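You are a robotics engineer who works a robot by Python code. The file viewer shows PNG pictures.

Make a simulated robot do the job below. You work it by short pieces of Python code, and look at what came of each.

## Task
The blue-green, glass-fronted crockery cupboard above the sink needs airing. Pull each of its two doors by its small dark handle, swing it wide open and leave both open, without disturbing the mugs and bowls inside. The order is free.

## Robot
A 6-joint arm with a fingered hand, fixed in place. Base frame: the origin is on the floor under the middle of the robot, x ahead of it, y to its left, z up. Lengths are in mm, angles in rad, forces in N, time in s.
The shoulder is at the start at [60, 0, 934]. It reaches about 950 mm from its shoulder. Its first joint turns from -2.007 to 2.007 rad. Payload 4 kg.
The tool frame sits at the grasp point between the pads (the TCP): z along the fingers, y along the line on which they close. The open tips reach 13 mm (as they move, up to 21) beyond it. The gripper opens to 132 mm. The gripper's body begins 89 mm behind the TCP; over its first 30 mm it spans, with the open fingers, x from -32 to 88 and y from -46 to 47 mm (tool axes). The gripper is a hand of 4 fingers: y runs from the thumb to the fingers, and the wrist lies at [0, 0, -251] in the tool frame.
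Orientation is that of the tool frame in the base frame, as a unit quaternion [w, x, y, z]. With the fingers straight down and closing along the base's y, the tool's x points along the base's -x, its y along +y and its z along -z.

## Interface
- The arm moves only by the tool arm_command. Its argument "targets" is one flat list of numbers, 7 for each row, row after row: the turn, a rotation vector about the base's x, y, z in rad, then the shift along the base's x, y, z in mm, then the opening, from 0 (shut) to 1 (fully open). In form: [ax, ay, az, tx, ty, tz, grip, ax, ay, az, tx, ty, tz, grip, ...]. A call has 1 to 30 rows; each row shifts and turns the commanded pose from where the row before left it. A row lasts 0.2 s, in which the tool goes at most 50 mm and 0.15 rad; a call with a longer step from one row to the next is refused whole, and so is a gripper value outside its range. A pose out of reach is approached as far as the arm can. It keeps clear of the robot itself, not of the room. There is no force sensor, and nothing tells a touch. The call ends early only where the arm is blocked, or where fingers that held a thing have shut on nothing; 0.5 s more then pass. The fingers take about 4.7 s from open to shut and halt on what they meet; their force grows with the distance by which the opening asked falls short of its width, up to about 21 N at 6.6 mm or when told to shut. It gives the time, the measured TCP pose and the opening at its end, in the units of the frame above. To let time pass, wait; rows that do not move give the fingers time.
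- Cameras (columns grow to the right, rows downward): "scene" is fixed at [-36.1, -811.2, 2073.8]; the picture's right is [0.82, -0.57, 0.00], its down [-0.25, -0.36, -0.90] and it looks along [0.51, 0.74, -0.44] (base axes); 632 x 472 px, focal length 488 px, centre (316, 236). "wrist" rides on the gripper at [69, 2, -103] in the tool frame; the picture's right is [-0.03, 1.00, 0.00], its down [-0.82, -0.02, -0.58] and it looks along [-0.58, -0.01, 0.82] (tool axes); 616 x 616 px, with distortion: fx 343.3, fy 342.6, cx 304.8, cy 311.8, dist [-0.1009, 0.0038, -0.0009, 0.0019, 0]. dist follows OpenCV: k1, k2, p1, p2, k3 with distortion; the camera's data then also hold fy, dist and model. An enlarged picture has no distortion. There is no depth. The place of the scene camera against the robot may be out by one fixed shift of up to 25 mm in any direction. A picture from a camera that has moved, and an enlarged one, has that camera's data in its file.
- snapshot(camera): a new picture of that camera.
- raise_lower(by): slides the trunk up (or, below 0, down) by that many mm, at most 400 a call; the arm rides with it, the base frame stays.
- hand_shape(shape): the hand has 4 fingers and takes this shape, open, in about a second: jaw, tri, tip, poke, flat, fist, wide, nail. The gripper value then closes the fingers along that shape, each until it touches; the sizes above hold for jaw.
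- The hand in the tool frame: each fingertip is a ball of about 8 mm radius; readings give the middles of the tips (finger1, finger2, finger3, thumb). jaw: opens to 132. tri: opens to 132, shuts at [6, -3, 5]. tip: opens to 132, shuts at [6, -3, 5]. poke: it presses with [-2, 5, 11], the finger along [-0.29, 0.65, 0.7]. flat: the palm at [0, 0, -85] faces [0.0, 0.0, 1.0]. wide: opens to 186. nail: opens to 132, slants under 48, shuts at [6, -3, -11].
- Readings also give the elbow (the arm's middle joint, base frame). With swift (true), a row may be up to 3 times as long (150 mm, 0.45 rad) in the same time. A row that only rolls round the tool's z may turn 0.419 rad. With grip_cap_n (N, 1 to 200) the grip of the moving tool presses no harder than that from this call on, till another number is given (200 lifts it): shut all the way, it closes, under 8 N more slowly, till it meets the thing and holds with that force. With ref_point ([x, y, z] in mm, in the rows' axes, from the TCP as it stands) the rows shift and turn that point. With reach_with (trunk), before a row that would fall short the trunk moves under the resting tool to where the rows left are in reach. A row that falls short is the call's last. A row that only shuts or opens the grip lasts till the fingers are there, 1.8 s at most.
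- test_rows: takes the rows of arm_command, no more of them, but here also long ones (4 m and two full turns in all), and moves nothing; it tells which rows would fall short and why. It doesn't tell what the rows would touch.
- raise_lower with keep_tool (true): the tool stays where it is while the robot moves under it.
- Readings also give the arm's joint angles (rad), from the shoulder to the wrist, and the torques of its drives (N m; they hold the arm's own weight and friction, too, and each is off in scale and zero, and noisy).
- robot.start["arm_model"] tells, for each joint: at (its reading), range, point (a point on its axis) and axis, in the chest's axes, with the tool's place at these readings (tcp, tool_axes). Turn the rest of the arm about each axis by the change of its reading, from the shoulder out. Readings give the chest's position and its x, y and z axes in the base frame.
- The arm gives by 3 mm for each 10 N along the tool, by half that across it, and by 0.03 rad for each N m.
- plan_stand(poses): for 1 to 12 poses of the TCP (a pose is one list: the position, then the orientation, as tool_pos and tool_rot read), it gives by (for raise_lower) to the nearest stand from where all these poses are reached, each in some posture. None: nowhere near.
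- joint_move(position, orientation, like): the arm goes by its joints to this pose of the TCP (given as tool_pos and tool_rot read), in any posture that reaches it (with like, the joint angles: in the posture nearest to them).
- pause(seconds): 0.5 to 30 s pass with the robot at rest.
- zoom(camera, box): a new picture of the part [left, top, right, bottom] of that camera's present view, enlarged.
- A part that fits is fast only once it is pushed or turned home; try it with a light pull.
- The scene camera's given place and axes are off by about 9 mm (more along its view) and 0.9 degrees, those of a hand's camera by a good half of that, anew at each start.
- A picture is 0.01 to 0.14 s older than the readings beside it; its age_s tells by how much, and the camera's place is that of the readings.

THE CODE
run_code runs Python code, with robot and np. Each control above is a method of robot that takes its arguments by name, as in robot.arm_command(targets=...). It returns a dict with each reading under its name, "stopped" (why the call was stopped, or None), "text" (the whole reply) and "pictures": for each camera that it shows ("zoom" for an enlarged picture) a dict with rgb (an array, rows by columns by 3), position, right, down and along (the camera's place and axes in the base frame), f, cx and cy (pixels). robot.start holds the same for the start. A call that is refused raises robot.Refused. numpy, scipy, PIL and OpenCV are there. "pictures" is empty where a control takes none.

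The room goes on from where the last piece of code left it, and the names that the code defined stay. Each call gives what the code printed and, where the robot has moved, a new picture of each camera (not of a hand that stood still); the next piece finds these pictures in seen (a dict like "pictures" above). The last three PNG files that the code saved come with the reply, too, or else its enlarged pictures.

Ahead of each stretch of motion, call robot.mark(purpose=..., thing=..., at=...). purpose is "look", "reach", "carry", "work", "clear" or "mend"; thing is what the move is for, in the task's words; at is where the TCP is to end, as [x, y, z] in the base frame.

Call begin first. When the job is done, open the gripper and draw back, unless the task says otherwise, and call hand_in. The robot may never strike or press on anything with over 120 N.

Request:
begin()

```text
The code runs in /workdir/runs/start0.
clock: 0.0
tool_pos: [444.4, 68.3, 1209.0]
tool_rot: [0.0, 0.0, 1.0, 0.0]
opening: 131.9
shape: jaw
fingertips: [[17.8, 74.4, 5.3], [-18.0, 74.0, 5.6], [-18.0, -74.2, 4.8], [18.0, -74.3, 4.6]]
joint angles: [-0.176, 0.25, 0.0, 0.894, 0.0, 1.998, -1.395]
joint torques: [0.59, -11.75, 0.24, -4.38, 0.03, 0.12, -0.07]
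elbow: [191.5, 22.0, 1302.5]
trunk travel left (down, up): [-641.0, 349.0]
chest position: [1.0, 1.1, 934.9]
chest axes: [[1.0, 0.0, 0.0], [0.0, 1.0, 0.0], [0.0, 0.0, 1.0]]
at 0 s; pictures: scene, wrist
```

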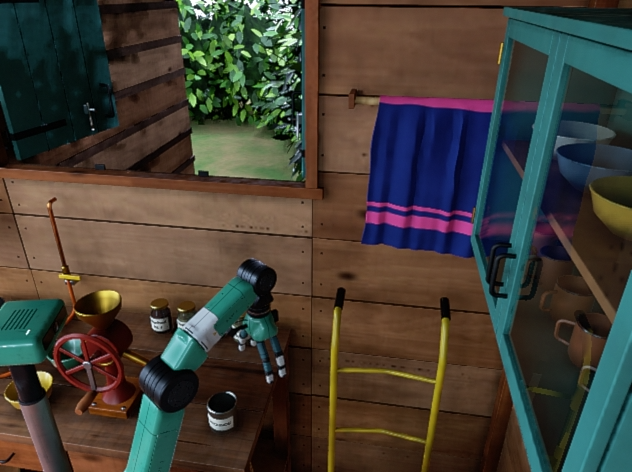

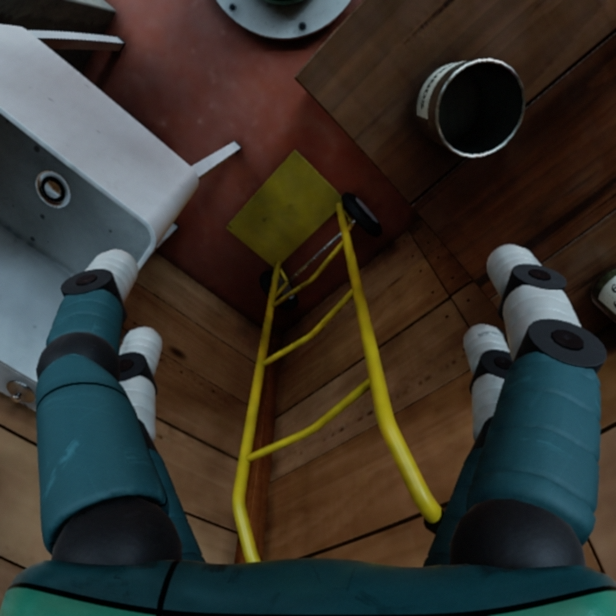

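```python
print(robot.start.keys())
print(robot.start['text'])
print(robot.start['arm_model'])
for k,v in robot.start['pictures'].items():
    print(k,{a:b for a,b in v.items() if a!='rgb'})
z1=robot.zoom(camera='scene',box=[460,220,580,320])
z2=robot.zoom(camera='scene',box=[400,0,632,240])
z3=robot.zoom(camera='scene',box=[400,230,632,472])
```

```text
dict_keys(['stopped', 'text', 'clock', 'tool_pos', 'tool_rot', 'opening', 'shape', 'fingertips', 'joint angles', 'joint torques', 'elbow', 'trunk travel left (down, up)', 'chest position', 'chest axes', 'pictures', 'arm_model'])
clock: 0.0
tool_pos: [444.4, 68.3, 1209.0]
tool_rot: [0.0, 0.0, 1.0, 0.0]
opening: 131.9
shape: jaw
fingertips: [[17.8, 74.4, 5.3], [-18.0, 74.0, 5.6], [-18.0, -74.2, 4.8], [18.0, -74.3, 4.6]]
joint angles: [-0.176, 0.25, 0.0, 0.894, 0.0, 1.998, -1.395]
joint torques: [0.59, -11.75, 0.24, -4.38, 0.03, 0.12, -0.07]
elbow: [191.5, 22.0, 1302.5]
trunk travel left (down, up): [-641.0, 349.0]
chest position: [1.0, 1.1, 934.9]
chest axes: [[1.0, 0.0, 0.0], [0.0, 1.0, 0.0], [0.0, 0.0, 1.0]]
{'at': [-0.1761, 0.25028, 0.0, 0.89326, -0.00017, 1.99823, -1.39469], 'range': [[-1.95477, 1.95477], [-0.31416, 2.70526], [0.0, 0.0], [0.03491, 2.56563], [-2.86234, 2.86234], [-2.00713, 2.00713], [-3.00197, 3.00197]], 'point': [[60.0, 0.0, -100.0], [60.0, 0.0, 0.0], [88.5, 5.1, 113.3], [190.6, 23.2, 368.5], [261.4, 35.8, 442.2], [444.3, 68.4, 526.8], [444.3, 68.4, 456.8]], 'axis': [[0.0, 0.0, -1.0], [-0.1752, 0.9845, 0.0], [0.0, 0.0, 0.0], [-0.1752, 0.9845, 0.0], [0.896, 0.1594, 0.4145], [-0.1752, 0.9845, -0.0001], [0.0, -0.0001, -1.0]], 'slides': [False, False, False, False, False, False, False], 'tcp': [444.3, 68.4, 275.5], 'tool_axes': [[-1.0, 0.0, 0.0], [0.0, 1.0, -0.0001], [0.0, -0.0001, -1.0]]}
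scene {'position': array([ -36.1, -811.2, 2073.8]), 'right': array([ 0.8194, -0.5733,  0.    ]), 'down': array([-0.2525, -0.3609, -0.8977]), 'along': array([ 0.5146,  0.7356, -0.4405]), 'f': 488.3, 'cx': 316.0, 'cy': 236.0, 'age_s': 0.018}
wrist {'position': array([ 374. ,   68.5, 1312.8]), 'right': array([2.530e-02, 9.997e-01, 6.000e-04]), 'down': array([ 0.8156, -0.021 ,  0.5783]), 'along': array([ 0.5781, -0.0142, -0.8158]), 'f': 343.3, 'cx': 304.8, 'cy': 311.8, 'fy': 342.6, 'dist': array([-0.1009,  0.0038, -0.0009,  0.0019,  0.    ]), 'model': 'radial', 'age_s': 0.025}
at 0 s; pictures: 002_zoom.png, 003_zoom.png, 004_zoom.png
```

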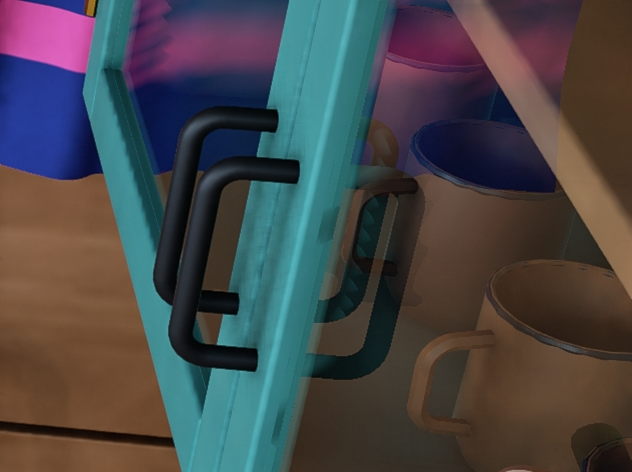

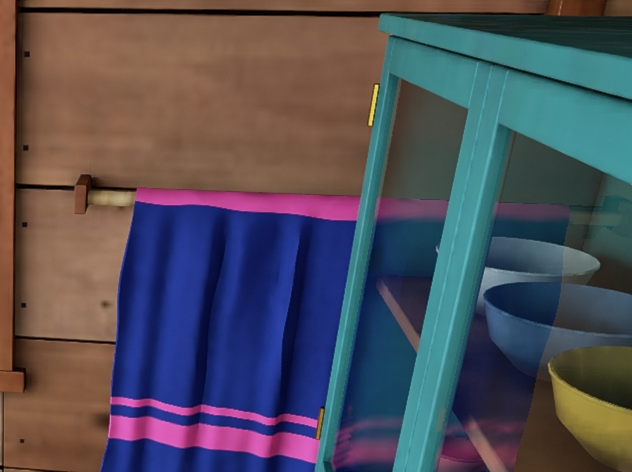

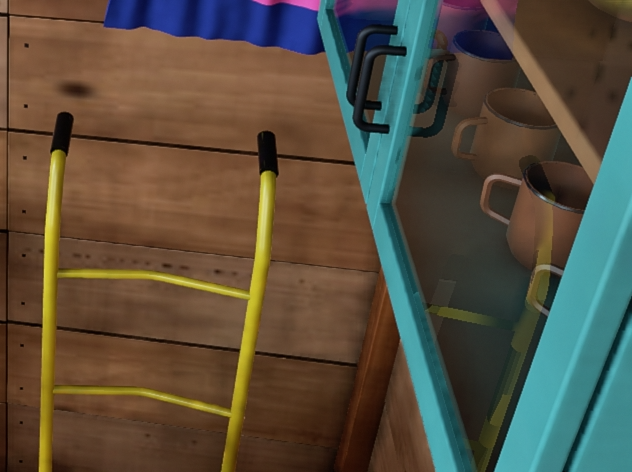

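```python
import cv2, math
from PIL import Image
from scipy.spatial.transform import Rotation as Rot
print({a:b for a,b in z1['pictures']['zoom'].items() if a!='rgb'})
def ray(c,u,v):
    if 'dist' in c and c.get('dist') is not None:
        K=np.array([[c['f'],0,c['cx']],[0,c.get('fy',c['f']),c['cy']],[0,0,1]])
        p=cv2.undistortPoints(np.array([[[u,v]]],float),K,np.array(c['dist'],float))[0,0]
    else:
        p=((u-c['cx'])/c['f'],(v-c['cy'])/c.get('fy',c['f']))
    d=np.array(c['along'])+p[0]*np.array(c['right'])+p[1]*np.array(c['down'])
    return np.array(c['position'],float),d/np.linalg.norm(d)
def proj(c,P):
    P=np.atleast_2d(np.array(P,float))-np.array(c['position'])
    X=np.stack([P@c['right'],P@c['down'],P@c['along']],1)
    K=np.array([[c['f'],0,c['cx']],[0,c.get('fy',c['f']),c['cy']],[0,0,1]])
    d=np.array(c['dist'],float) if c.get('dist') is not None else np.zeros(5)
    return cv2.projectPoints(X,np.zeros(3),np.zeros(3),K,d)[0][:,0]
za=robot.zoom(camera='scene',box=[480,0,632,114])
zb=robot.zoom(camera='scene',box=[480,358,632,472])
zc=robot.zoom(camera='scene',box=[440,180,592,294])
```

```text
{'position': array([ -36.1, -811.2, 2073.8]), 'right': array([ 0.8194, -0.5733,  0.    ]), 'down': array([-0.2525, -0.3609, -0.8977]), 'along': array([ 0.5146,  0.7356, -0.4405]), 'f': 2304.8, 'cx': -646.9, 'cy': 75.5, 'age_s': 0.018}
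at 0 s; pictures: 005_zoom.png, 006_zoom.png, 007_zoom.png
```

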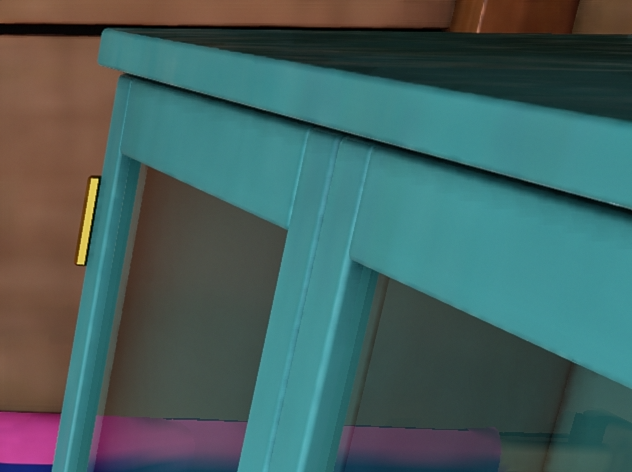

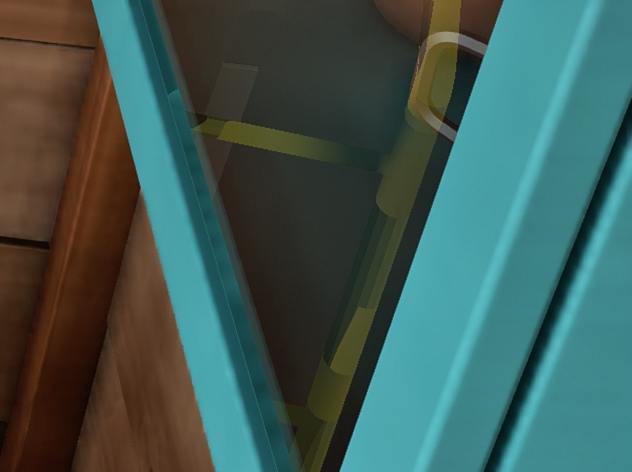

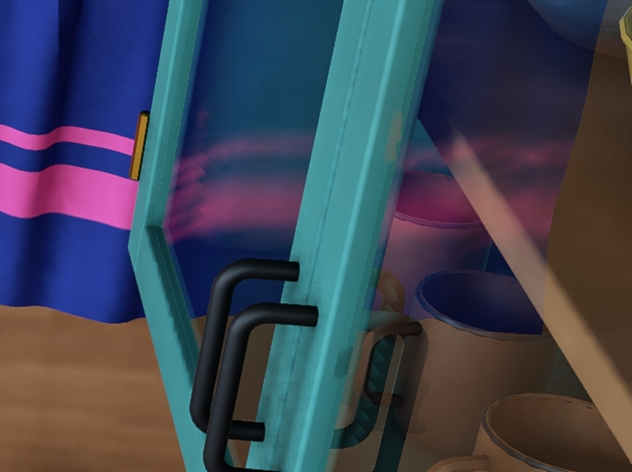

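```python
A=za['pictures']['zoom'];B=zb['pictures']['zoom'];C=zc['pictures']['zoom'];Z1=z1['pictures']['zoom']
S=robot.start['pictures']['scene'];W0=robot.start['pictures']['wrist']
def atz(c,u,v,z):
    o,d=ray(c,u,v);return o+d*(z-o[2])/d[2]
# bottom edge
p1=atz(C,128,247,1450);p2=atz(B,216,471,1450);print(p1,p2,np.degrees(np.arctan2(*(p1-p2)[1::-1])))
q1=atz(A,120,75,1950);q2=atz(A,631,211,1950);print(q1,q2,np.degrees(np.arctan2(*(q1-q2)[1::-1])))
n1=np.cross(ray(C,128,247)[1],ray(B,216,471)[1]);n2=np.cross(ray(A,120,75)[1],ray(A,631,211)[1]);d=np.cross(n1,n2);d/=np.linalg.norm(d);print(d,np.degrees(np.arctan2(d[1],d[0])))
u=(p1-p2);u/=np.linalg.norm(u);n=np.array([-u[1],u[0],0])
def onp(c,a,b,p0,n):
    o,d=ray(c,a,b);return o+d*((p0-o)@n)/(d@n)
for nm,c,a,b in [('farbot',C,128,247),('fartop',A,120,75),('midtop',A,338,137),('h1top',Z1,277,120),('h1bot',Z1,238,303),('h2top',Z1,298,171),('h2bot',Z1,256,360),('nearedge',B,415,471),('nearedge',B,600,0),('hinge',C,140,145),('hinge',A,88,220)]:
    P=onp(c,a,b,p1,n);print(nm,P.round(),round((P-p1)@u))
print('cam dist',(S['position']-p1)@n)
# wrist: sink edges
for z in (800,850,900):
    print(z,atz(W0,197,170,z).round(),atz(W0,25,27,z).round(),atz(W0,140,265,z).round())
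print('floor corner',atz(W0,275,330,0),atz(W0,412,232,0),atz(W0,160,252,0))
```

```text
[1040.94202306  -42.06140514 1450.        ] [ 502.37916801 -591.12168599 1450.        ] 45.55298521968848
[2907.30692358 1267.09837316 1950.        ] [1370.56267016 -192.31319733 1950.        ] 43.5214878399633
[-0.69777624 -0.71625602 -0.00925381] -134.2512522297418
farbot [1041.  -42. 1450.] 0
fartop [1013.  -70. 2030.] -39
midtop [ 713. -377. 2025.] -469
h1top [ 739. -350. 1650.] -431
h1bot [ 742. -347. 1562.] -427
h2top [ 709. -381. 1650.] -474
h2bot [ 712. -377. 1561.] -470
nearedge [ 422. -673. 1594.] -884
nearedge [ 416. -679. 1763.] -892
hinge [1051.  -32. 1521.] 14
hinge [1032.  -51. 1952.] -12
cam dist 230.30967247677444
800 [481. -90. 800.] [ 269. -298.  800.] [ 632. -220.  800.]
850 [471. -75. 850.] [ 279. -263.  850.] [ 607. -192.  850.]
900 [460. -59. 900.] [ 290. -227.  900.] [ 582. -164.  900.]
floor corner [ 1.40958291e+03 -1.02470677e+02  2.27373675e-13] [916.62018345 491.87225574   0.        ] [ 976.05480158 -563.50156702    0.        ]
at 0 s; pictures: none, as the robot has not moved
```

```python
AM=robot.start['arm_model']
q0=np.array(AM['at']);PT=np.array(AM['point']);AX=np.array(AM['axis']);RNG=np.array(AM['range'])
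def rotv(a,t):
    a=a/np.linalg.norm(a);K=np.array([[0,-a[2],a[1]],[a[2],0,-a[0]],[-a[1],a[0],0]])
    return np.eye(3)+math.sin(t)*K+(1-math.cos(t))*K@K
def fk(q,cz=934.0,full=False):
    R=np.eye(3);t=np.array([0,0,cz]);pts=[];axs=[]
    for i in range(7):
        pts.append(R@PT[i]+t);axs.append(R@AX[i])
        if i==2: continue
        Ri=rotv(AX[i],q[i]-q0[i]);t=t+R@(PT[i]-Ri@PT[i]);R=R@Ri
    p=R@np.array(AM['tcp'])+t;Rt=R@np.array(AM['tool_axes']).T
    return (p,Rt,pts,axs) if full else (p,Rt)
p,Rt,pts,axs=fk(np.zeros(7),0,True);print(p.round(1),Rt.round(3),np.round(pts,1),np.round(axs,3))
zh=robot.zoom(camera='scene',box=[190,270,350,390])
zi=robot.zoom(camera='scene',box=[0,240,310,472])
```

```text
[ 59.9   0.  941.3] [[-0. -1. -0.]
 [ 1. -0.  0.]
 [-0. -0.  1.]] [[  60.     0.  -100. ]
 [  60.     0.     0. ]
 [  60.     0.   116.9]
 [  97.2   -0.   389.9]
 [  60.    -0.   485.9]
 [  60.     0.   690. ]
 [  59.9    0.   760. ]] [[ 0.  0. -1.]
 [-0.  1.  0.]
 [ 0.  0.  0.]
 [-0.  1. -0.]
 [-0. -0.  1.]
 [-0.  1. -0.]
 [-0.  0.  1.]]
at 0 s; pictures: 008_zoom.png, 009_zoom.png
```

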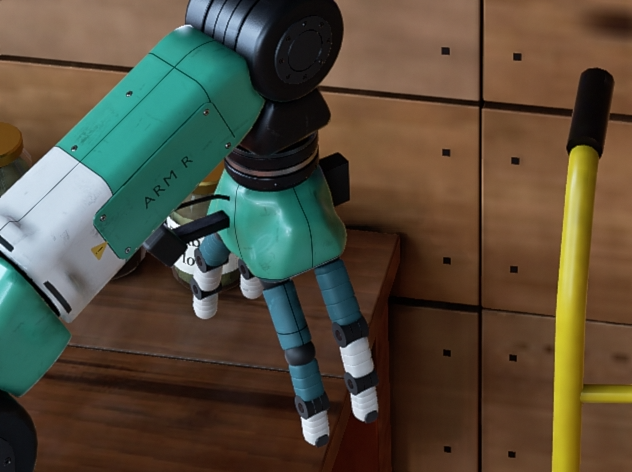

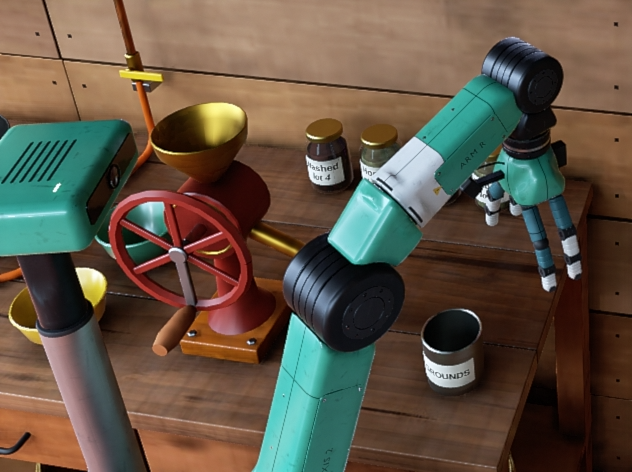

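```python
L1=math.hypot(37.2,389.9);a1=math.atan2(37.2,389.9);L2=math.hypot(37.2,300.1);a2=-math.atan2(37.2,300.1);LT=251.3
R0=np.array([[0,-1,0],[1,0,0],[0,0,1.]])
def Rz(t):c,s=math.cos(t),math.sin(t);return np.array([[c,-s,0],[s,c,0],[0,0,1]])
def Ry(t):c,s=math.cos(t),math.sin(t);return np.array([[c,0,s],[0,1,0],[-s,0,c]])
def Rx(t):c,s=math.cos(t),math.sin(t);return np.array([[1,0,0],[0,c,-s],[0,s,c]])
def wrap(a):return (a+np.pi)%(2*np.pi)-np.pi
def ik(p,R,cz):
    w=np.array(p)-LT*R[:,2]-np.array([60,0,cz]);az=math.atan2(w[1],w[0]);r=math.hypot(w[0],w[1]);D=math.hypot(r,w[2])
    c=(D*D-L1*L1-L2*L2)/(2*L1*L2)
    if abs(c)>1:return []
    e=math.acos(c);t1=math.atan2(r,w[2])-math.atan2(L2*math.sin(e),L1+L2*c)
    q2=t1-a1;q4=e+a1-a2
    M=(Rz(az)@Ry(q2+q4)).T@R@R0.T
    b=math.acos(np.clip(M[2,2],-1,1));a=math.atan2(M[1,2],M[0,2]);g=math.atan2(M[2,1],-M[2,0])
    return [np.array([-az,q2,0,q4,a,b,g]),np.array([-az,q2,0,q4,wrap(a+np.pi),-b,wrap(g+np.pi)])]
def marg(q):
    m=np.minimum(q-RNG[:,0],RNG[:,1]-q);m[2]=9;return m.min()
def HR(az,pitch=0,roll=0):
    # hand azimuth, pitch up, roll (deg); roll 0 = camera below
    return Rz(np.radians(az))@Ry(np.radians(90-pitch))@Rz(np.radians(roll))
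def q2R(q):return Rot.from_quat([q[1],q[2],q[3],q[0]]).as_matrix()
def R2q(R):
    q=Rot.from_matrix(R).as_quat();return [float(q[3]),float(q[0]),float(q[1]),float(q[2])]
np.set_printoptions(suppress=True,precision=3,linewidth=160)
Rs=q2R(robot.start['tool_rot']);ps=np.array(robot.start['tool_pos'])
print(ik(ps,Rs,934))
up=340
pa=ps+[0,0,up];pb=np.array([520,-215,1600.]);Rb=HR(-44.5)
rv=Rot.from_matrix(Rb@Rs.T).as_rotvec()
for s in np.linspace(0,1,13):
    R=Rot.from_rotvec(rv*s).as_matrix()@Rs;p=pa+(pb-pa)*s
    q=ik(p,R,934+up)[0];print(p.round(),q,round(marg(q),2))
```

```text
[array([-0.176,  0.25 ,  0.   ,  0.896,  0.   ,  1.996, -1.395]), array([-0.176,  0.25 ,  0.   ,  0.896, -3.142, -1.996,  1.747])]
[ 444.   68. 1549.] [-0.176  0.25   0.     0.896  0.     1.996 -1.395] 0.01
[ 451.   45. 1553.] [-0.16   0.169  0.     1.005 -0.075  1.854 -1.385] 0.15
[ 457.   21. 1558.] [-0.145  0.093  0.     1.116 -0.148  1.707 -1.36 ] 0.3
[ 463.   -3. 1562.] [-0.13   0.021  0.     1.228 -0.221  1.556 -1.321] 0.34
[ 470.  -26. 1566.] [-0.115 -0.044  0.     1.34  -0.299  1.401 -1.265] 0.27
[ 476.  -50. 1570.] [-0.097 -0.101  0.     1.45  -0.387  1.246 -1.19 ] 0.21
[ 482.  -73. 1574.] [-0.076 -0.148  0.     1.559 -0.492  1.091 -1.089] 0.17
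[ 488.  -97. 1579.] [-0.051 -0.185  0.     1.663 -0.625  0.941 -0.954] 0.13
[ 495. -121. 1583.] [-0.021 -0.208  0.     1.761 -0.801  0.803 -0.769] 0.11
[ 501. -144. 1587.] [ 0.013 -0.215  0.     1.851 -1.042  0.691 -0.512] 0.1
[ 507. -168. 1592.] [ 0.052 -0.205  0.     1.929 -1.354  0.628 -0.175] 0.11
[ 514. -191. 1596.] [ 0.094 -0.175  0.     1.993 -1.697  0.635  0.2  ] 0.14
[ 520. -215. 1600.] [ 0.138 -0.125  0.     2.038 -1.994  0.713  0.538] 0.19
at 0 s; pictures: none, as the robot has not moved
```

```python
def rows_from(poses,p_prev,R_prev):
    out=[]
    for p,R,g in poses:
        out+=list(Rot.from_matrix(R@R_prev.T).as_rotvec())+list(np.array(p)-p_prev)+[g]
        p_prev=np.array(p);R_prev=R
    return [float(x) for x in out]
def show(r):
    for k in ('stopped','clock','tool_pos','tool_rot','opening','fingertips','joint angles','joint torques','chest position','trunk travel left (down, up)'):
        print(k,r.get(k))
robot.mark(purpose='reach',thing='handle of the cupboard door',at=[520,-215,1600])
r=robot.raise_lower(by=340);show(r)
pa=np.array(r['tool_pos']);Ra=q2R(r['tool_rot']);rv=Rot.from_matrix(Rb@Ra.T).as_rotvec()
w=np.array([.5,.85]+[1]*11+[.8,.4]);ss=np.cumsum(w)/w.sum()
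poses=[(pa+(pb-pa)*s,Rot.from_rotvec(rv*s).as_matrix()@Ra,1-0.55*s) for s in ss]
rows=rows_from(poses,pa,Ra)
t=robot.test_rows(targets=rows);print(t['text'])
```

```text
stopped None
clock 4.5
tool_pos [444.6, 68.8, 1548.1]
tool_rot [0.0, 0.0, 1.0, 0.0]
opening 131.9
fingertips [[17.8, 74.4, 5.3], [-18.0, 74.0, 5.6], [-18.0, -74.2, 4.8], [18.0, -74.3, 4.6]]
joint angles [-0.176, 0.25, 0.0, 0.897, 0.0, 1.995, -1.395]
joint torques [0.56, -11.78, 0.48, -4.63, 0.08, 0.19, -0.07]
chest position [0.1, -0.1, 1273.9]
trunk travel left (down, up) [-981.0, 9.0]
every row is in reach
fingertips at the last pose, as now bent (base frame): [[576.0, -166.0, 1583.0], [576.0, -166.0, 1619.0], [472.0, -271.0, 1619.0], [472.0, -271.0, 1583.0]]
at 4 s; pictures: scene, wrist
```

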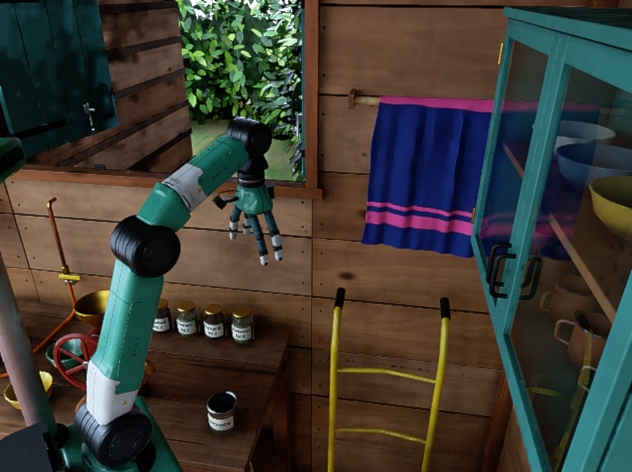

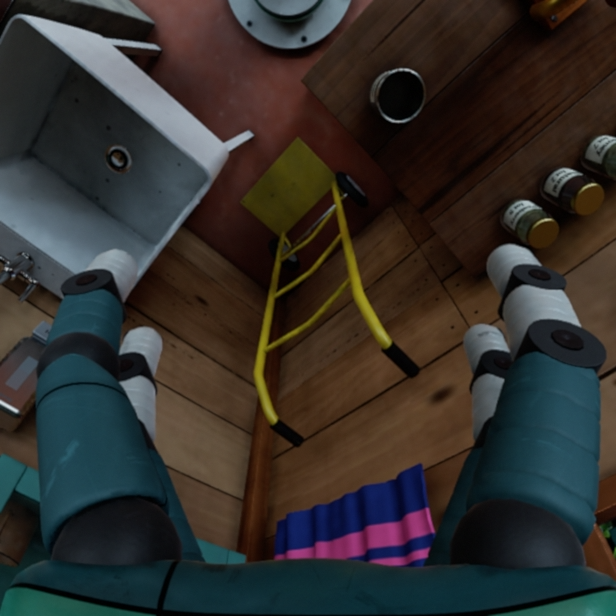

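```python
W1=seen['wrist'];S1=seen['scene']
def tri(rs):
    M=np.zeros((3,3));b=np.zeros(3)
    for o,d in rs:
        Pm=np.eye(3)-np.outer(d,d);M+=Pm;b+=Pm@o
    x=np.linalg.solve(M,b)
    return x,[round(float(np.linalg.norm(np.cross(x-o,d))),1) for o,d in rs]
mid=np.array([727,-362,1450.]);uv=proj(S,mid)[0];print(uv)
x,e=tri([ray(S,*uv),ray(W1,27,467)]);print(x,e,x@u,x@n)
zh1=robot.zoom(camera='scene',box=[190,170,330,275])
zw=robot.zoom(camera='wrist',box=[0,300,200,600])
```

```text
[495.953 336.403]
[ 782.057 -331.925 1420.488] [12.2, 12.2] 310.67460067213517 -790.739744939244
at 4 s; pictures: 013_zoom.png, 014_zoom.png
```

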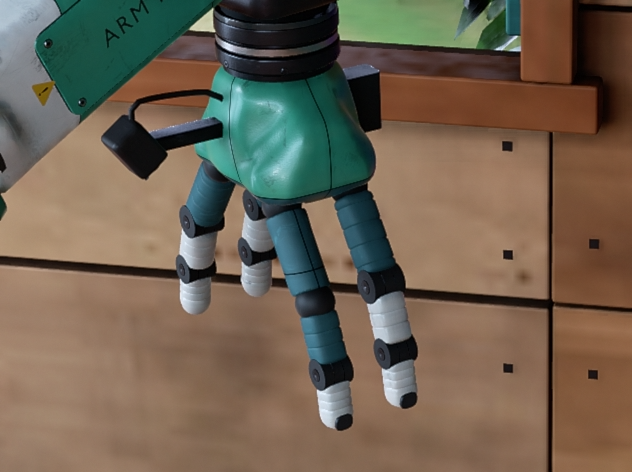

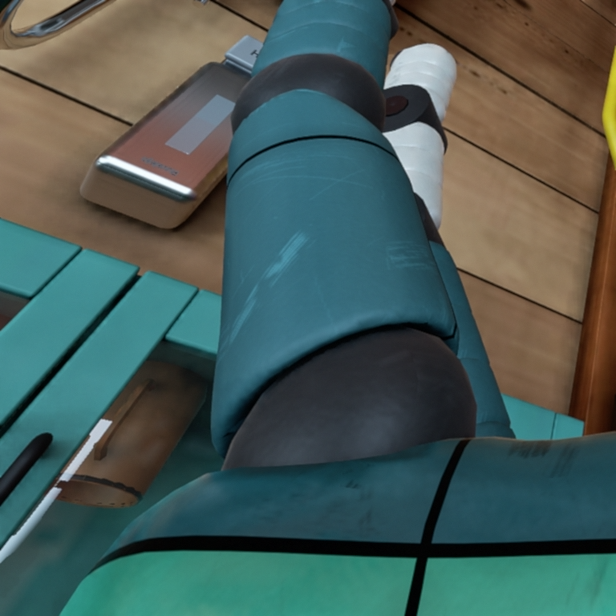

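```python
ZW=zw['pictures']['zoom']
x,e=tri([ray(Z1,238,303),ray(ZW,44,441)]);print(x,e,x@u,x@n)
x,e=tri([ray(C,128,247),ray(W1,246,555)]);print(x,e,x@u,x@n)
# check the scene camera against the fingertips
def tips(r):
    R=q2R(r['tool_rot']);return np.array(r['tool_pos'])+np.array(r['fingertips'])@R.T
ZH1=zh1['pictures']['zoom'];ZH0=zh['pictures']['zoom'];r1=r
print(proj(ZH1,tips(r1)));print(proj(ZH0,tips(robot.start)))
```

```text
[ 766.479 -331.977 1540.487] [4.5, 4.5] 299.7287260331877 -779.6553051955877
[1033.779  -47.303 1449.077] [4.6, 4.6] 690.1333446761544 -771.1370374080423
[[253.893 325.403]
 [313.121 309.085]
 [459.613 417.281]
 [396.997 437.849]]
[[253.401 330.835]
 [299.049 312.159]
 [413.947 434.007]
 [366.062 456.914]]
at 4 s; pictures: none, as the robot has not moved
```

```python
from scipy.optimize import least_squares
obsS=[(ZH1,tips(r1),[(195,299),(256,283),(400,393),(336,414)]),(ZH0,tips(robot.start),[(205,306),(252,288),(364,409),(315,432)])]
def corr(c,x):
    R=Rot.from_rotvec(x[3:6]).as_matrix();d=dict(c)
    d['position']=np.array(c['position'])+x[:3]
    for k in('right','down','along'):d[k]=R@np.array(c[k])
    return d
def f(x):
    res=[]
    for c,P,uv in obsS:res+=list(((proj(corr(c,x),P)-np.array(uv))/3).ravel())
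    res+=list(x[:3]/13)+list(x[3:6]/0.01)
    return res
xs=least_squares(f,np.zeros(6)).x;print(xs,np.round(f(xs),1))
x,e=tri([ray(corr(Z1,xs),238,303),ray(ZW,44,441)]);print(x,e,x@u,x@n)
hb=x
x,e=tri([ray(corr(C,xs),128,247),ray(W1,246,555)]);print(x,e,x@u,x@n)
for nm,c,a,b in [('farbot',C,128,247),('fartop',A,120,75),('midtop',A,338,137),('h1top',Z1,277,120),('h1bot',Z1,238,303),('h2top',Z1,298,171),('h2bot',Z1,256,360),('nearedge',B,415,471),('nearedge',B,600,0),('hinge',C,140,145),('hinge',A,88,220)]:
    P=onp(corr(c,xs),a,b,hb,n);print(nm,P.round(),round(P@u))
```

```text
[ 12.526 -11.203   1.764  -0.014   0.     -0.009] [ 0.4  0.2  0.   0.2 -0.2 -0.3  0.  -0.5  0.1  0.3 -0.2  0.1 -0.1  0.1  0.2  0.   1.  -0.9  0.1 -1.4  0.  -0.9]
[ 788.698 -355.483 1532.92 ] [3.6, 3.6] 298.50699677674777 -811.9770512322148
[1082.037  -57.647 1428.667] [0.5, 0.5] 716.5416147205738 -812.8311110790361
farbot [1078.  -60. 1430.] 712
fartop [1077.  -62. 2018.] 710
midtop [ 774. -371. 2017.] 277
h1top [ 788. -356. 1628.] 298
h1bot [ 788. -356. 1538.] 298
h2top [ 758. -387. 1627.] 255
h2bot [ 758. -386. 1536.] 255
nearedge [ 463. -688. 1566.] -167
nearedge [ 460. -691. 1743.] -171
hinge [1091.  -47. 1501.] 730
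hinge [1092.  -46. 1938.] 732
at 4 s; pictures: none, as the robot has not moved
```

```python
U=u.copy();N=n.copy();EZ=np.array([0,0,1.])
def un(a,b,z):return a*U+b*N+z*EZ
def toun(P):P=np.array(P);return np.array([P@U,P@N,P[...,2]]).T
azN=np.degrees(np.arctan2(-N[1],-N[0]));print(azN)
barL=un(298,-775,1583)
Rg=HR(azN+19.3,18);pb=barL-130*Rg[:,2];cz=1274
qb=ik(pb,Rg,cz)[1];qa=ik(pa,Ra,cz)[0];print(pb,qa,qb)
w=np.array([.4,.8]+[1]*13+[.8,.4]);ss=np.cumsum(w)/w.sum()
# straight in the arm's own plane while the first joint turns
ra=np.hypot(pa[0]-60,pa[1]);rb=np.hypot(pb[0]-60,pb[1]);aa=math.atan2(pa[1],pa[0]-60);ab=math.atan2(pb[1],pb[0]-60)
poses=[]
for s in ss:
    a=aa+(ab-aa)*s;rr=ra+(rb-ra)*s
    p=np.array([60+rr*math.cos(a),rr*math.sin(a),pa[2]+(pb[2]-pa[2])*s]);R=HR(np.degrees(a),-90+108*s,np.degrees(aa)*(1-s))
    poses.append((p,R,1-0.68*s))
    q=min(ik(p,R,cz),key=lambda q:abs(q[4]));print(p.round(),q,round(marg(q),2))
rows=rows_from(poses,pa,Ra)
t=robot.test_rows(targets=rows);print(t['text'])
if 'every row is in reach' in t['text']:
    robot.mark(purpose='reach',thing='handle of the left cupboard door',at=[float(x) for x in pb])
    r=robot.arm_command(targets=rows);show(r);pc,Rc=poses[-1][:2]
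```

```text
-44.44701478031152
[ 650.026 -277.413 1542.828] [-0.177  0.249  0.     0.901  0.     1.992 -1.394] [ 0.44   0.327  0.     1.949 -0.001 -1.019 -1.57 ]
[ 452.   64. 1548.] [-0.161  0.229  0.     0.932  0.     1.932 -1.398] 0.08
[ 468.   53. 1548.] [-0.129  0.189  0.     1.001 -0.     1.805 -1.408] 0.2
[ 486.   38. 1547.] [-0.089  0.138  0.     1.096  0.     1.639 -1.419] 0.37
[ 504.   22. 1547.] [-0.049  0.089  0.     1.197  0.     1.465 -1.431] 0.4
[ 522.    4. 1547.] [-0.009  0.044  0.     1.301  0.     1.283 -1.442] 0.36
[ 539.  -15. 1546.] [ 0.031  0.005  0.     1.405 -0.     1.095 -1.454] 0.32
[ 555.  -35. 1546.] [ 0.071 -0.025  0.     1.507 -0.     0.901 -1.465] 0.29
[ 570.  -57. 1546.] [ 0.111 -0.046  0.     1.606 -0.     0.7   -1.477] 0.27
[ 584.  -80. 1545.] [ 0.151 -0.055  0.     1.699  0.     0.493 -1.488] 0.26
[ 597. -104. 1545.] [ 0.191 -0.05   0.     1.784 -0.     0.281 -1.5  ] 0.26
[ 609. -129. 1545.] [ 0.231 -0.029  0.     1.858 -0.     0.064 -1.511] 0.28
[ 619. -156. 1544.] [ 0.271  0.007  0.     1.918  0.    -0.155 -1.523] 0.32
[ 629. -183. 1544.] [ 0.311  0.061  0.     1.961  0.    -0.374 -1.534] 0.38
[ 637. -212. 1544.] [ 0.351  0.13   0.     1.984  0.    -0.589 -1.546] 0.44
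[ 644. -241. 1543.] [ 0.391  0.213  0.     1.984  0.    -0.794 -1.557] 0.53
[ 648. -265. 1543.] [ 0.423  0.288  0.     1.965  0.    -0.947 -1.566] 0.6
[ 650. -277. 1543.] [ 0.44   0.327  0.     1.949  0.    -1.019 -1.571] 0.62
every row is in reach
fingertips at the last pose, as now bent (base frame): [[691.0, -216.0, 1529.0], [681.0, -211.0, 1564.0], [618.0, -345.0, 1564.0], [628.0, -349.0, 1529.0]]
stopped None
clock 8.4
tool_pos [649.4, -280.2, 1546.2]
tool_rot [0.79, 0.129, 0.573, -0.175]
opening 37.5
fingertips [[18.1, 24.0, 5.1], [-18.2, 24.4, 4.6], [-18.2, -23.4, 4.3], [18.3, -25.9, 4.4]]
joint angles [0.443, 0.323, 0.0, 1.946, -0.003, -1.014, -1.564]
joint torques [0.04, -13.98, 0.65, -5.57, 0.1, -1.13, -0.12]
chest position [0.0, -0.1, 1273.8]
trunk travel left (down, up) [-981.0, 9.0]
at 8 s; pictures: scene, wrist
```

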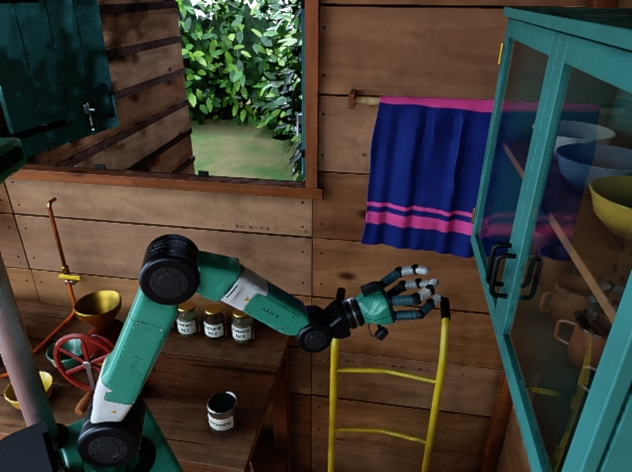

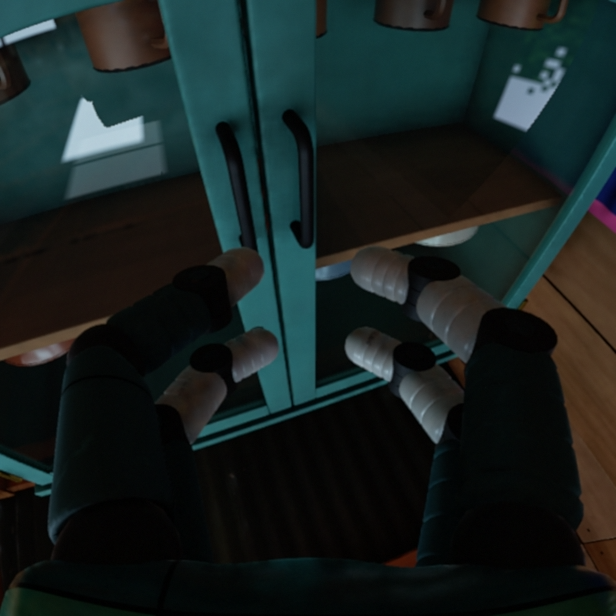

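```python
r2=r;W2=seen['wrist']
def zoomb(cam,box,name,gamma=0.6):
    z=robot.zoom(camera=cam,box=box);c=z['pictures']['zoom']
    im=(255*(c['rgb']/255.)**gamma).astype(np.uint8);Image.fromarray(im).save(name);return c
ZS2=zoomb('scene',[360,230,520,350],'a.png',0.8)
ZW2=zoomb('wrist',[180,90,360,270],'b.png')
ZW2b=zoomb('wrist',[0,0,616,616],'c.png')
sn=robot.snapshot(camera='wrist');print(sn['text']);print({a:b for a,b in sn['pictures']['wrist'].items() if a!='rgb'})
```

```text
taken
{'position': array([ 578.9, -245.4, 1447.5]), 'right': array([0.417, 0.908, 0.027]), 'down': array([-0.736,  0.32 ,  0.596]), 'along': array([ 0.533, -0.269,  0.803]), 'f': 343.3, 'cx': 304.8, 'cy': 311.8, 'fy': 342.6, 'dist': array([-0.101,  0.004, -0.001,  0.002,  0.   ]), 'model': 'radial', 'age_s': 0.038}
at 8 s; pictures: a.png, b.png, c.png
```

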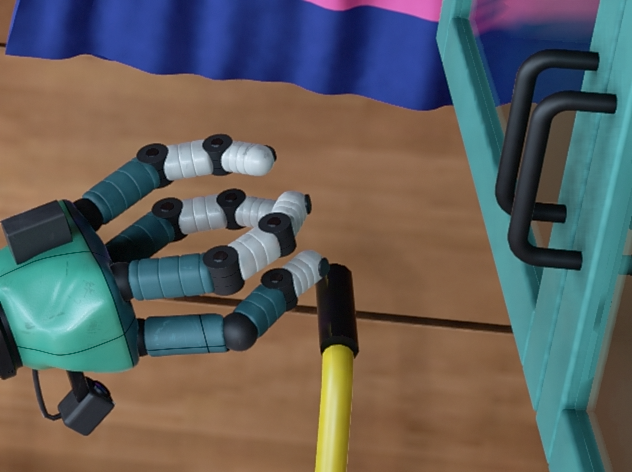

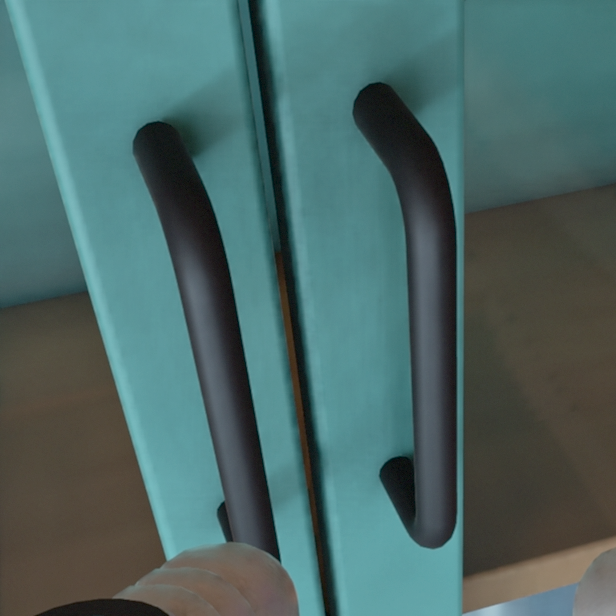

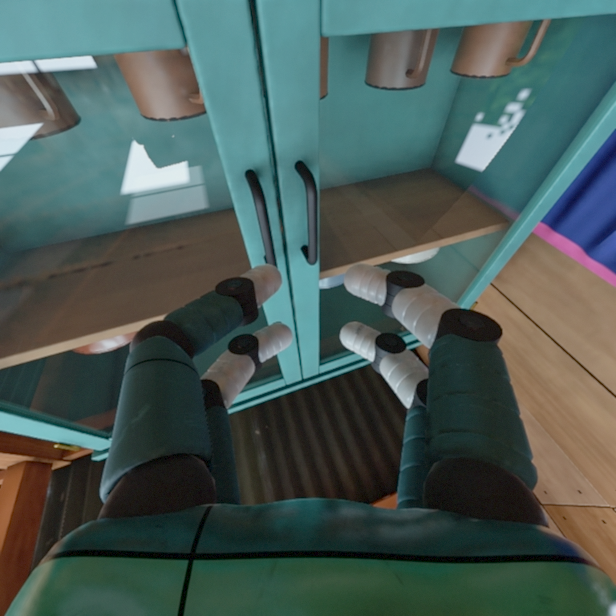

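```python
ZW2c=zoomb('wrist',[0,420,110,530],'a.png')
ZW2d=zoomb('wrist',[240,310,480,450],'b.png')
ZW2e=zoomb('wrist',[150,220,470,400],'c.png')
print(ZW2d['rgb'].shape,ZW2e['rgb'].shape)
```

```text
(616, 616, 3) (616, 616, 3)
at 8 s; pictures: a.png, b.png, c.png
```

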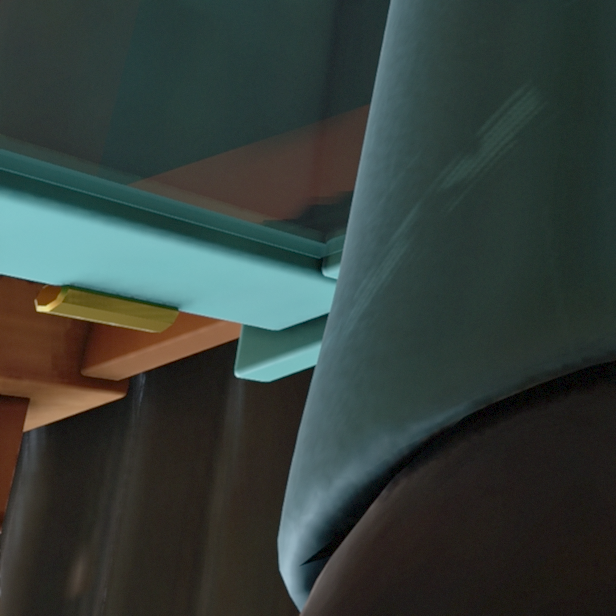

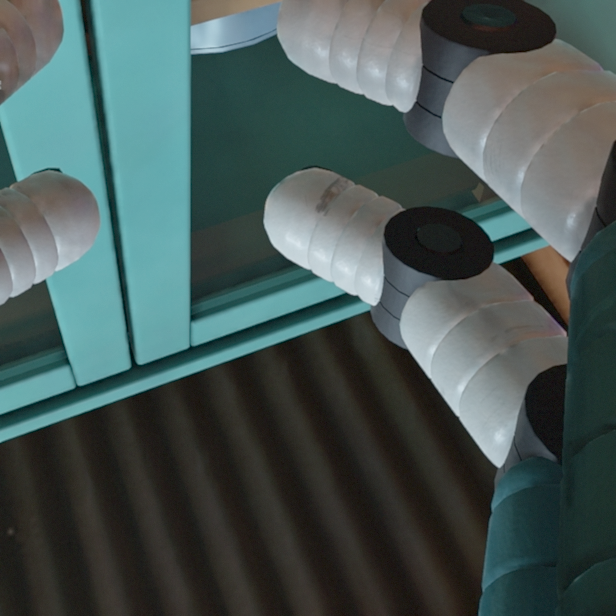

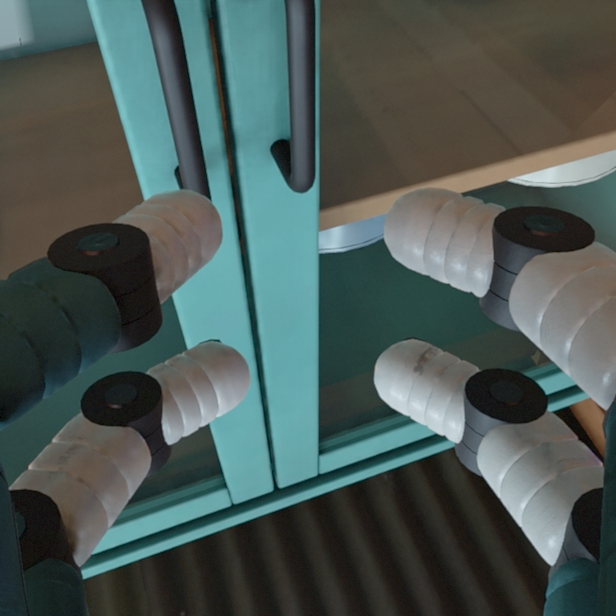

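```python
def corrW(c,rr,x):
    Rt=q2R(rr['tool_rot']);return corr(c,np.r_[Rt@x[:3],Rt@x[3:6]])
names=['yaw','cu','cn','W','zb','zt','hu','h0','h1','so','gu','gn','g0','g1']
g0=np.array([0,277,-812,435,1430,2018,21.5,1537,1627,37,440,3,1910,1965.])
def frame(g):
    Uu=Rz(g[0])@U;Nn=Rz(g[0])@N;O=un(g[1],g[2],0)
    return (lambda a,b,z:O+a*Uu+b*Nn+z*EZ),Uu,Nn
def linres(c,P,d,uv):
    a,b=proj(c,[P,P+d*40]);t=(b-a)/np.linalg.norm(b-a);e=np.array(uv)-a;return t[0]*e[1]-t[1]*e[0]
def f(x,verbose=False):
    xs,xw,g=x[:6],x[6:12],x[12:];F,Uu,Nn=frame(g);_,_,_,W,zb,zt,hu,h0,h1,so,gu,gn,gz0,gz1=g
    s=lambda c:corr(c,xs);w2=lambda c:corrW(c,r2,xw);w1=lambda c:corrW(c,r1,xw)
    T2=tips(r2)
    pts=[(s(Z1),F(hu,0,h1),(277,120),2),(s(Z1),F(hu,0,h0),(238,303),2),(s(Z1),F(-hu,0,h1),(298,171),2),(s(Z1),F(-hu,0,h0),(256,360),2),
     (s(C),F(W,0,zb),(128,247),2),(s(A),F(W,0,zt),(120,75),2),(s(A),F(0,0,zt),(338,137),2),(s(A),F(gu,gn,gz1),(95,177),2),(s(A),F(gu,gn,gz0),(81,265),2),
     (s(ZS2),T2[1],(258,159),2),(s(ZS2),T2[2],(295,206),2),(s(ZS2),T2[3],(311,265),2),
     (w2(ZW2),F(hu,0,h0),(376,104),3),(w2(ZW2),F(hu,0,h1),(398,474),3),(w2(ZW2),F(-hu,0,h0),(157,144),3),
     (w2(ZW2d),F(0,0,zt),(135,366),2),(w2(ZW2c),F(-W,0,zt),(278,331),4),(w2(ZW2c),F(-gu,gn,gz0),(47,298),4),(w2(ZW2c),F(-gu,gn,gz1),(168,320),4),
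     (w2(ZW2e),T2[0],(421,225),4),(w2(ZW2e),T2[1],(403,368),4),(w2(ZW2e),T2[2],(221,372),4),(w2(ZW2e),T2[3],(185,226),4),
     (w1(ZW),F(hu,0,h0),(44,441),4),(w1(ZW),F(0,0,zb),(143,269),4),(w1(W1),F(W,0,zb),(246,555),2)]
    for c,P,uv in obsS:
        pts+=[(s(c),P[i],uv[i],3) for i in range(4)]
    res=[]
    for c,P,uv,sg in pts:
        e=(proj(c,P)[0]-uv)/sg;res+=list(e)
        if verbose:print(uv,e.round(1),end='; ')
    lines=[(s(Z1),F(hu,so,h0),EZ,(186,150),2),(s(Z1),F(hu,so,h0),EZ,(166,265),2),(s(Z1),F(-hu,so,h0),EZ,(209,200),2),(s(Z1),F(-hu,so,h0),EZ,(182,325),2),
      (w2(ZW2),F(hu,so,h0),EZ,(430,240),3),(w2(ZW2),F(hu,so,h0),EZ,(435,510),3),(w2(ZW2),F(-hu,so,h0),EZ,(203,270),3),(w2(ZW2),F(-hu,so,h0),EZ,(250,530),3),
      (s(B),F(-200,0,zb),Uu,(216,471),3),(s(B),F(-200,0,zb),Uu,(92,0),3),(s(A),F(-200,0,zt),Uu,(631,211),3),(s(B),F(-W,0,1600),EZ,(415,471),6),(s(B),F(-W,0,1600),EZ,(600,0),6)]
    for c,P,d,uv,sg in lines:
        res.append(linres(c,P,d,uv)/sg)
        if verbose:print(uv,round(res[-1],1),end='; ')
    res+=list(xs[:3]/13)+list(xs[3:]/0.01)+list(xw[:3]/3.5)+list(xw[3:]/0.006)
    return np.array(res)
sol=least_squares(f,np.r_[xs,np.zeros(6),g0],x_scale='jac');X=sol.x;f(X,True)
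sd=np.sqrt(np.diag(np.linalg.inv(sol.jac.T@sol.jac)))
print();print(X[:6],X[6:12]);print({k:(round(v,3),round(s_,3)) for k,v,s_ in zip(names,X[12:],sd[12:])})
# finger joints in the tool frame
def totool(c,rr,uv,xp):
    o,d=ray(corrW(c,rr,X[6:12]),*uv);Rt=q2R(rr['tool_rot']);o=Rt.T@(o-rr['tool_pos']);d=Rt.T@d;return (o+d*(xp-o[0])/d[0]).round(1)
for nm,c,uv,xp in [('f1 dip',ZW2e,(542,228),27),('f1 dip edge',ZW2e,(593,230),27),('f2 dip',ZW2e,(505,393),-9),('f3 dip',ZW2e,(122,397),-9),('th dip',ZW2e,(100,247),27),('f1 pip',ZW2b,(470,326),28),('f1 pip edge',ZW2b,(502,328),28),('f3 pip',ZW2e,(15,520),-8)]:
    print(nm,totool(c,r2,uv,xp))
print('bar dia',44/ZW2['f']*((barL-ZW2['position'])@ZW2['along']))
```

```text
(277, 120) [-0.1 -0.7]; (238, 303) [-0.5  1.2]; (298, 171) [ 0.2 -0.3]; (256, 360) [0.  1.3]; (128, 247) [-0.  -0.2]; (120, 75) [-0.7  0.4]; (338, 137) [ 0.2 -1.1]; (95, 177) [ 0.2 -0.3]; (81, 265) [-0.2  0.3]; (258, 159) [ 0.5 -0.7]; (295, 206) [0.1 0.3]; (311, 265) [-0.4  0.1]; (376, 104) [-0.2  0.6]; (398, 474) [-0.7 -1.1]; (157, 144) [-0.2  0.6]; (135, 366) [-0.5 -0.8]; (278, 331) [0.  0.2]; (47, 298) [ 0.5 -0.1]; (168, 320) [-0.6  0.2]; (421, 225) [ 1.6 -0.1]; (403, 368) [ 2.8 -0.5]; (221, 372) [-3.1 -0.9]; (185, 226) [-1.6  0.7]; (44, 441) [-0.1  1. ]; (143, 269) [ 0.9 -0. ]; (246, 555) [ 0.2 -0.2]; (195, 299) [0.2 0.2]; (256, 283) [-0.3  0.1]; (400, 393) [-0.  -0.7]; (336, 414) [ 0.4 -0.8]; (205, 306) [-0.   0.3]; (252, 288) [-0.4  0.1]; (364, 409) [ 0.1 -0.2]; (315, 432) [ 0.4 -0.2]; (186, 150) -1.4; (166, 265) -0.2; (209, 200) 1.0; (182, 325) 0.1; (430, 240) 0.4; (435, 510) 0.5; (203, 270) -0.4; (250, 530) 1.0; (216, 471) -0.3; (92, 0) -0.3; (631, 211) 0.7; (415, 471) -0.5; (600, 0) 1.0; 
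[ 5.719 -9.335  0.896 -0.013 -0.    -0.016] [ 8.421 -1.253 -4.922  0.007  0.007 -0.008]
{'yaw': (np.float64(-0.013), np.float64(0.002)), 'cu': (np.float64(272.0), np.float64(0.624)), 'cn': (np.float64(-811.667), np.float64(0.844)), 'W': (np.float64(449.776), np.float64(1.67)), 'zb': (np.float64(1424.157), np.float64(1.406)), 'zt': (np.float64(2017.776), np.float64(1.448)), 'hu': (np.float64(22.576), np.float64(0.265)), 'h0': (np.float64(1535.424), np.float64(0.675)), 'h1': (np.float64(1627.578), np.float64(0.795)), 'so': (np.float64(32.453), np.float64(0.498)), 'gu': (np.float64(451.507), np.float64(1.885)), 'gn': (np.float64(3.101), np.float64(0.926)), 'g0': (np.float64(1913.341), np.float64(1.641)), 'g1': (np.float64(1963.354), np.float64(1.748))}
f1 dip [ 27.   39.4 -13.7]
f1 dip edge [ 27.   47.6 -14.7]
f2 dip [ -9.   38.9 -15. ]
f3 dip [ -9.  -37.5 -15.2]
th dip [ 27.  -34.  -18.5]
f1 pip [ 28.   49.5 -48.3]
f1 pip edge [ 28.   58.9 -49.5]
f3 pip [ -8.  -47.6 -45.2]
bar dia 9.281703113471906
at 8 s; pictures: none, as the robot has not moved
```

```python
print(sn.keys())
def camR(c):return np.stack([c['right'],c['down'],c['along']],1)
mR=Rs.T@camR(W0);mp=Rs.T@(W0['position']-ps);print(mp,mR)
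Rt1=q2R(r1['tool_rot']);print(Rt1.T@(W1['position']-r1['tool_pos']),Rt1.T@camR(W1))
def tool_from_cam(c):
    R=Rot.from_matrix(camR(c)@np.linalg.inv(mR)).as_matrix();return c['position']-R@mp,R
p_,R_=tool_from_cam(W2);print(p_,pc,Rot.from_matrix(R_@Rc.T).as_rotvec())
print(robot.test_rows(targets=[0,0,0,0,0,0,0.32])['text']);print(tips(r2))
```

```text
dict_keys(['stopped', 'text', 'taken', 'pictures'])
[  70.4    0.2 -103.8] [[-0.025 -0.816 -0.578]
 [ 1.    -0.021 -0.014]
 [-0.001 -0.578  0.816]]
[  70.4    1.  -105. ] [[-0.026 -0.815 -0.579]
 [ 1.    -0.022 -0.014]
 [-0.002 -0.579  0.815]]
[ 648.247 -278.518 1546.621] [ 650.026 -277.413 1542.828] [ 0.002 -0.002  0.001]
every row is in reach
fingertips at the last pose, as now bent (base frame): [[669.0, -261.0, 1529.0], [659.0, -256.0, 1564.0], [639.0, -300.0, 1564.0], [648.0, -307.0, 1529.0]]
[[ 669.077 -262.862 1530.65 ]
 [ 658.585 -257.626 1565.009]
 [ 638.037 -300.784 1564.76 ]
 [ 647.351 -307.786 1530.079]]
at 8 s; pictures: scene, wrist
```

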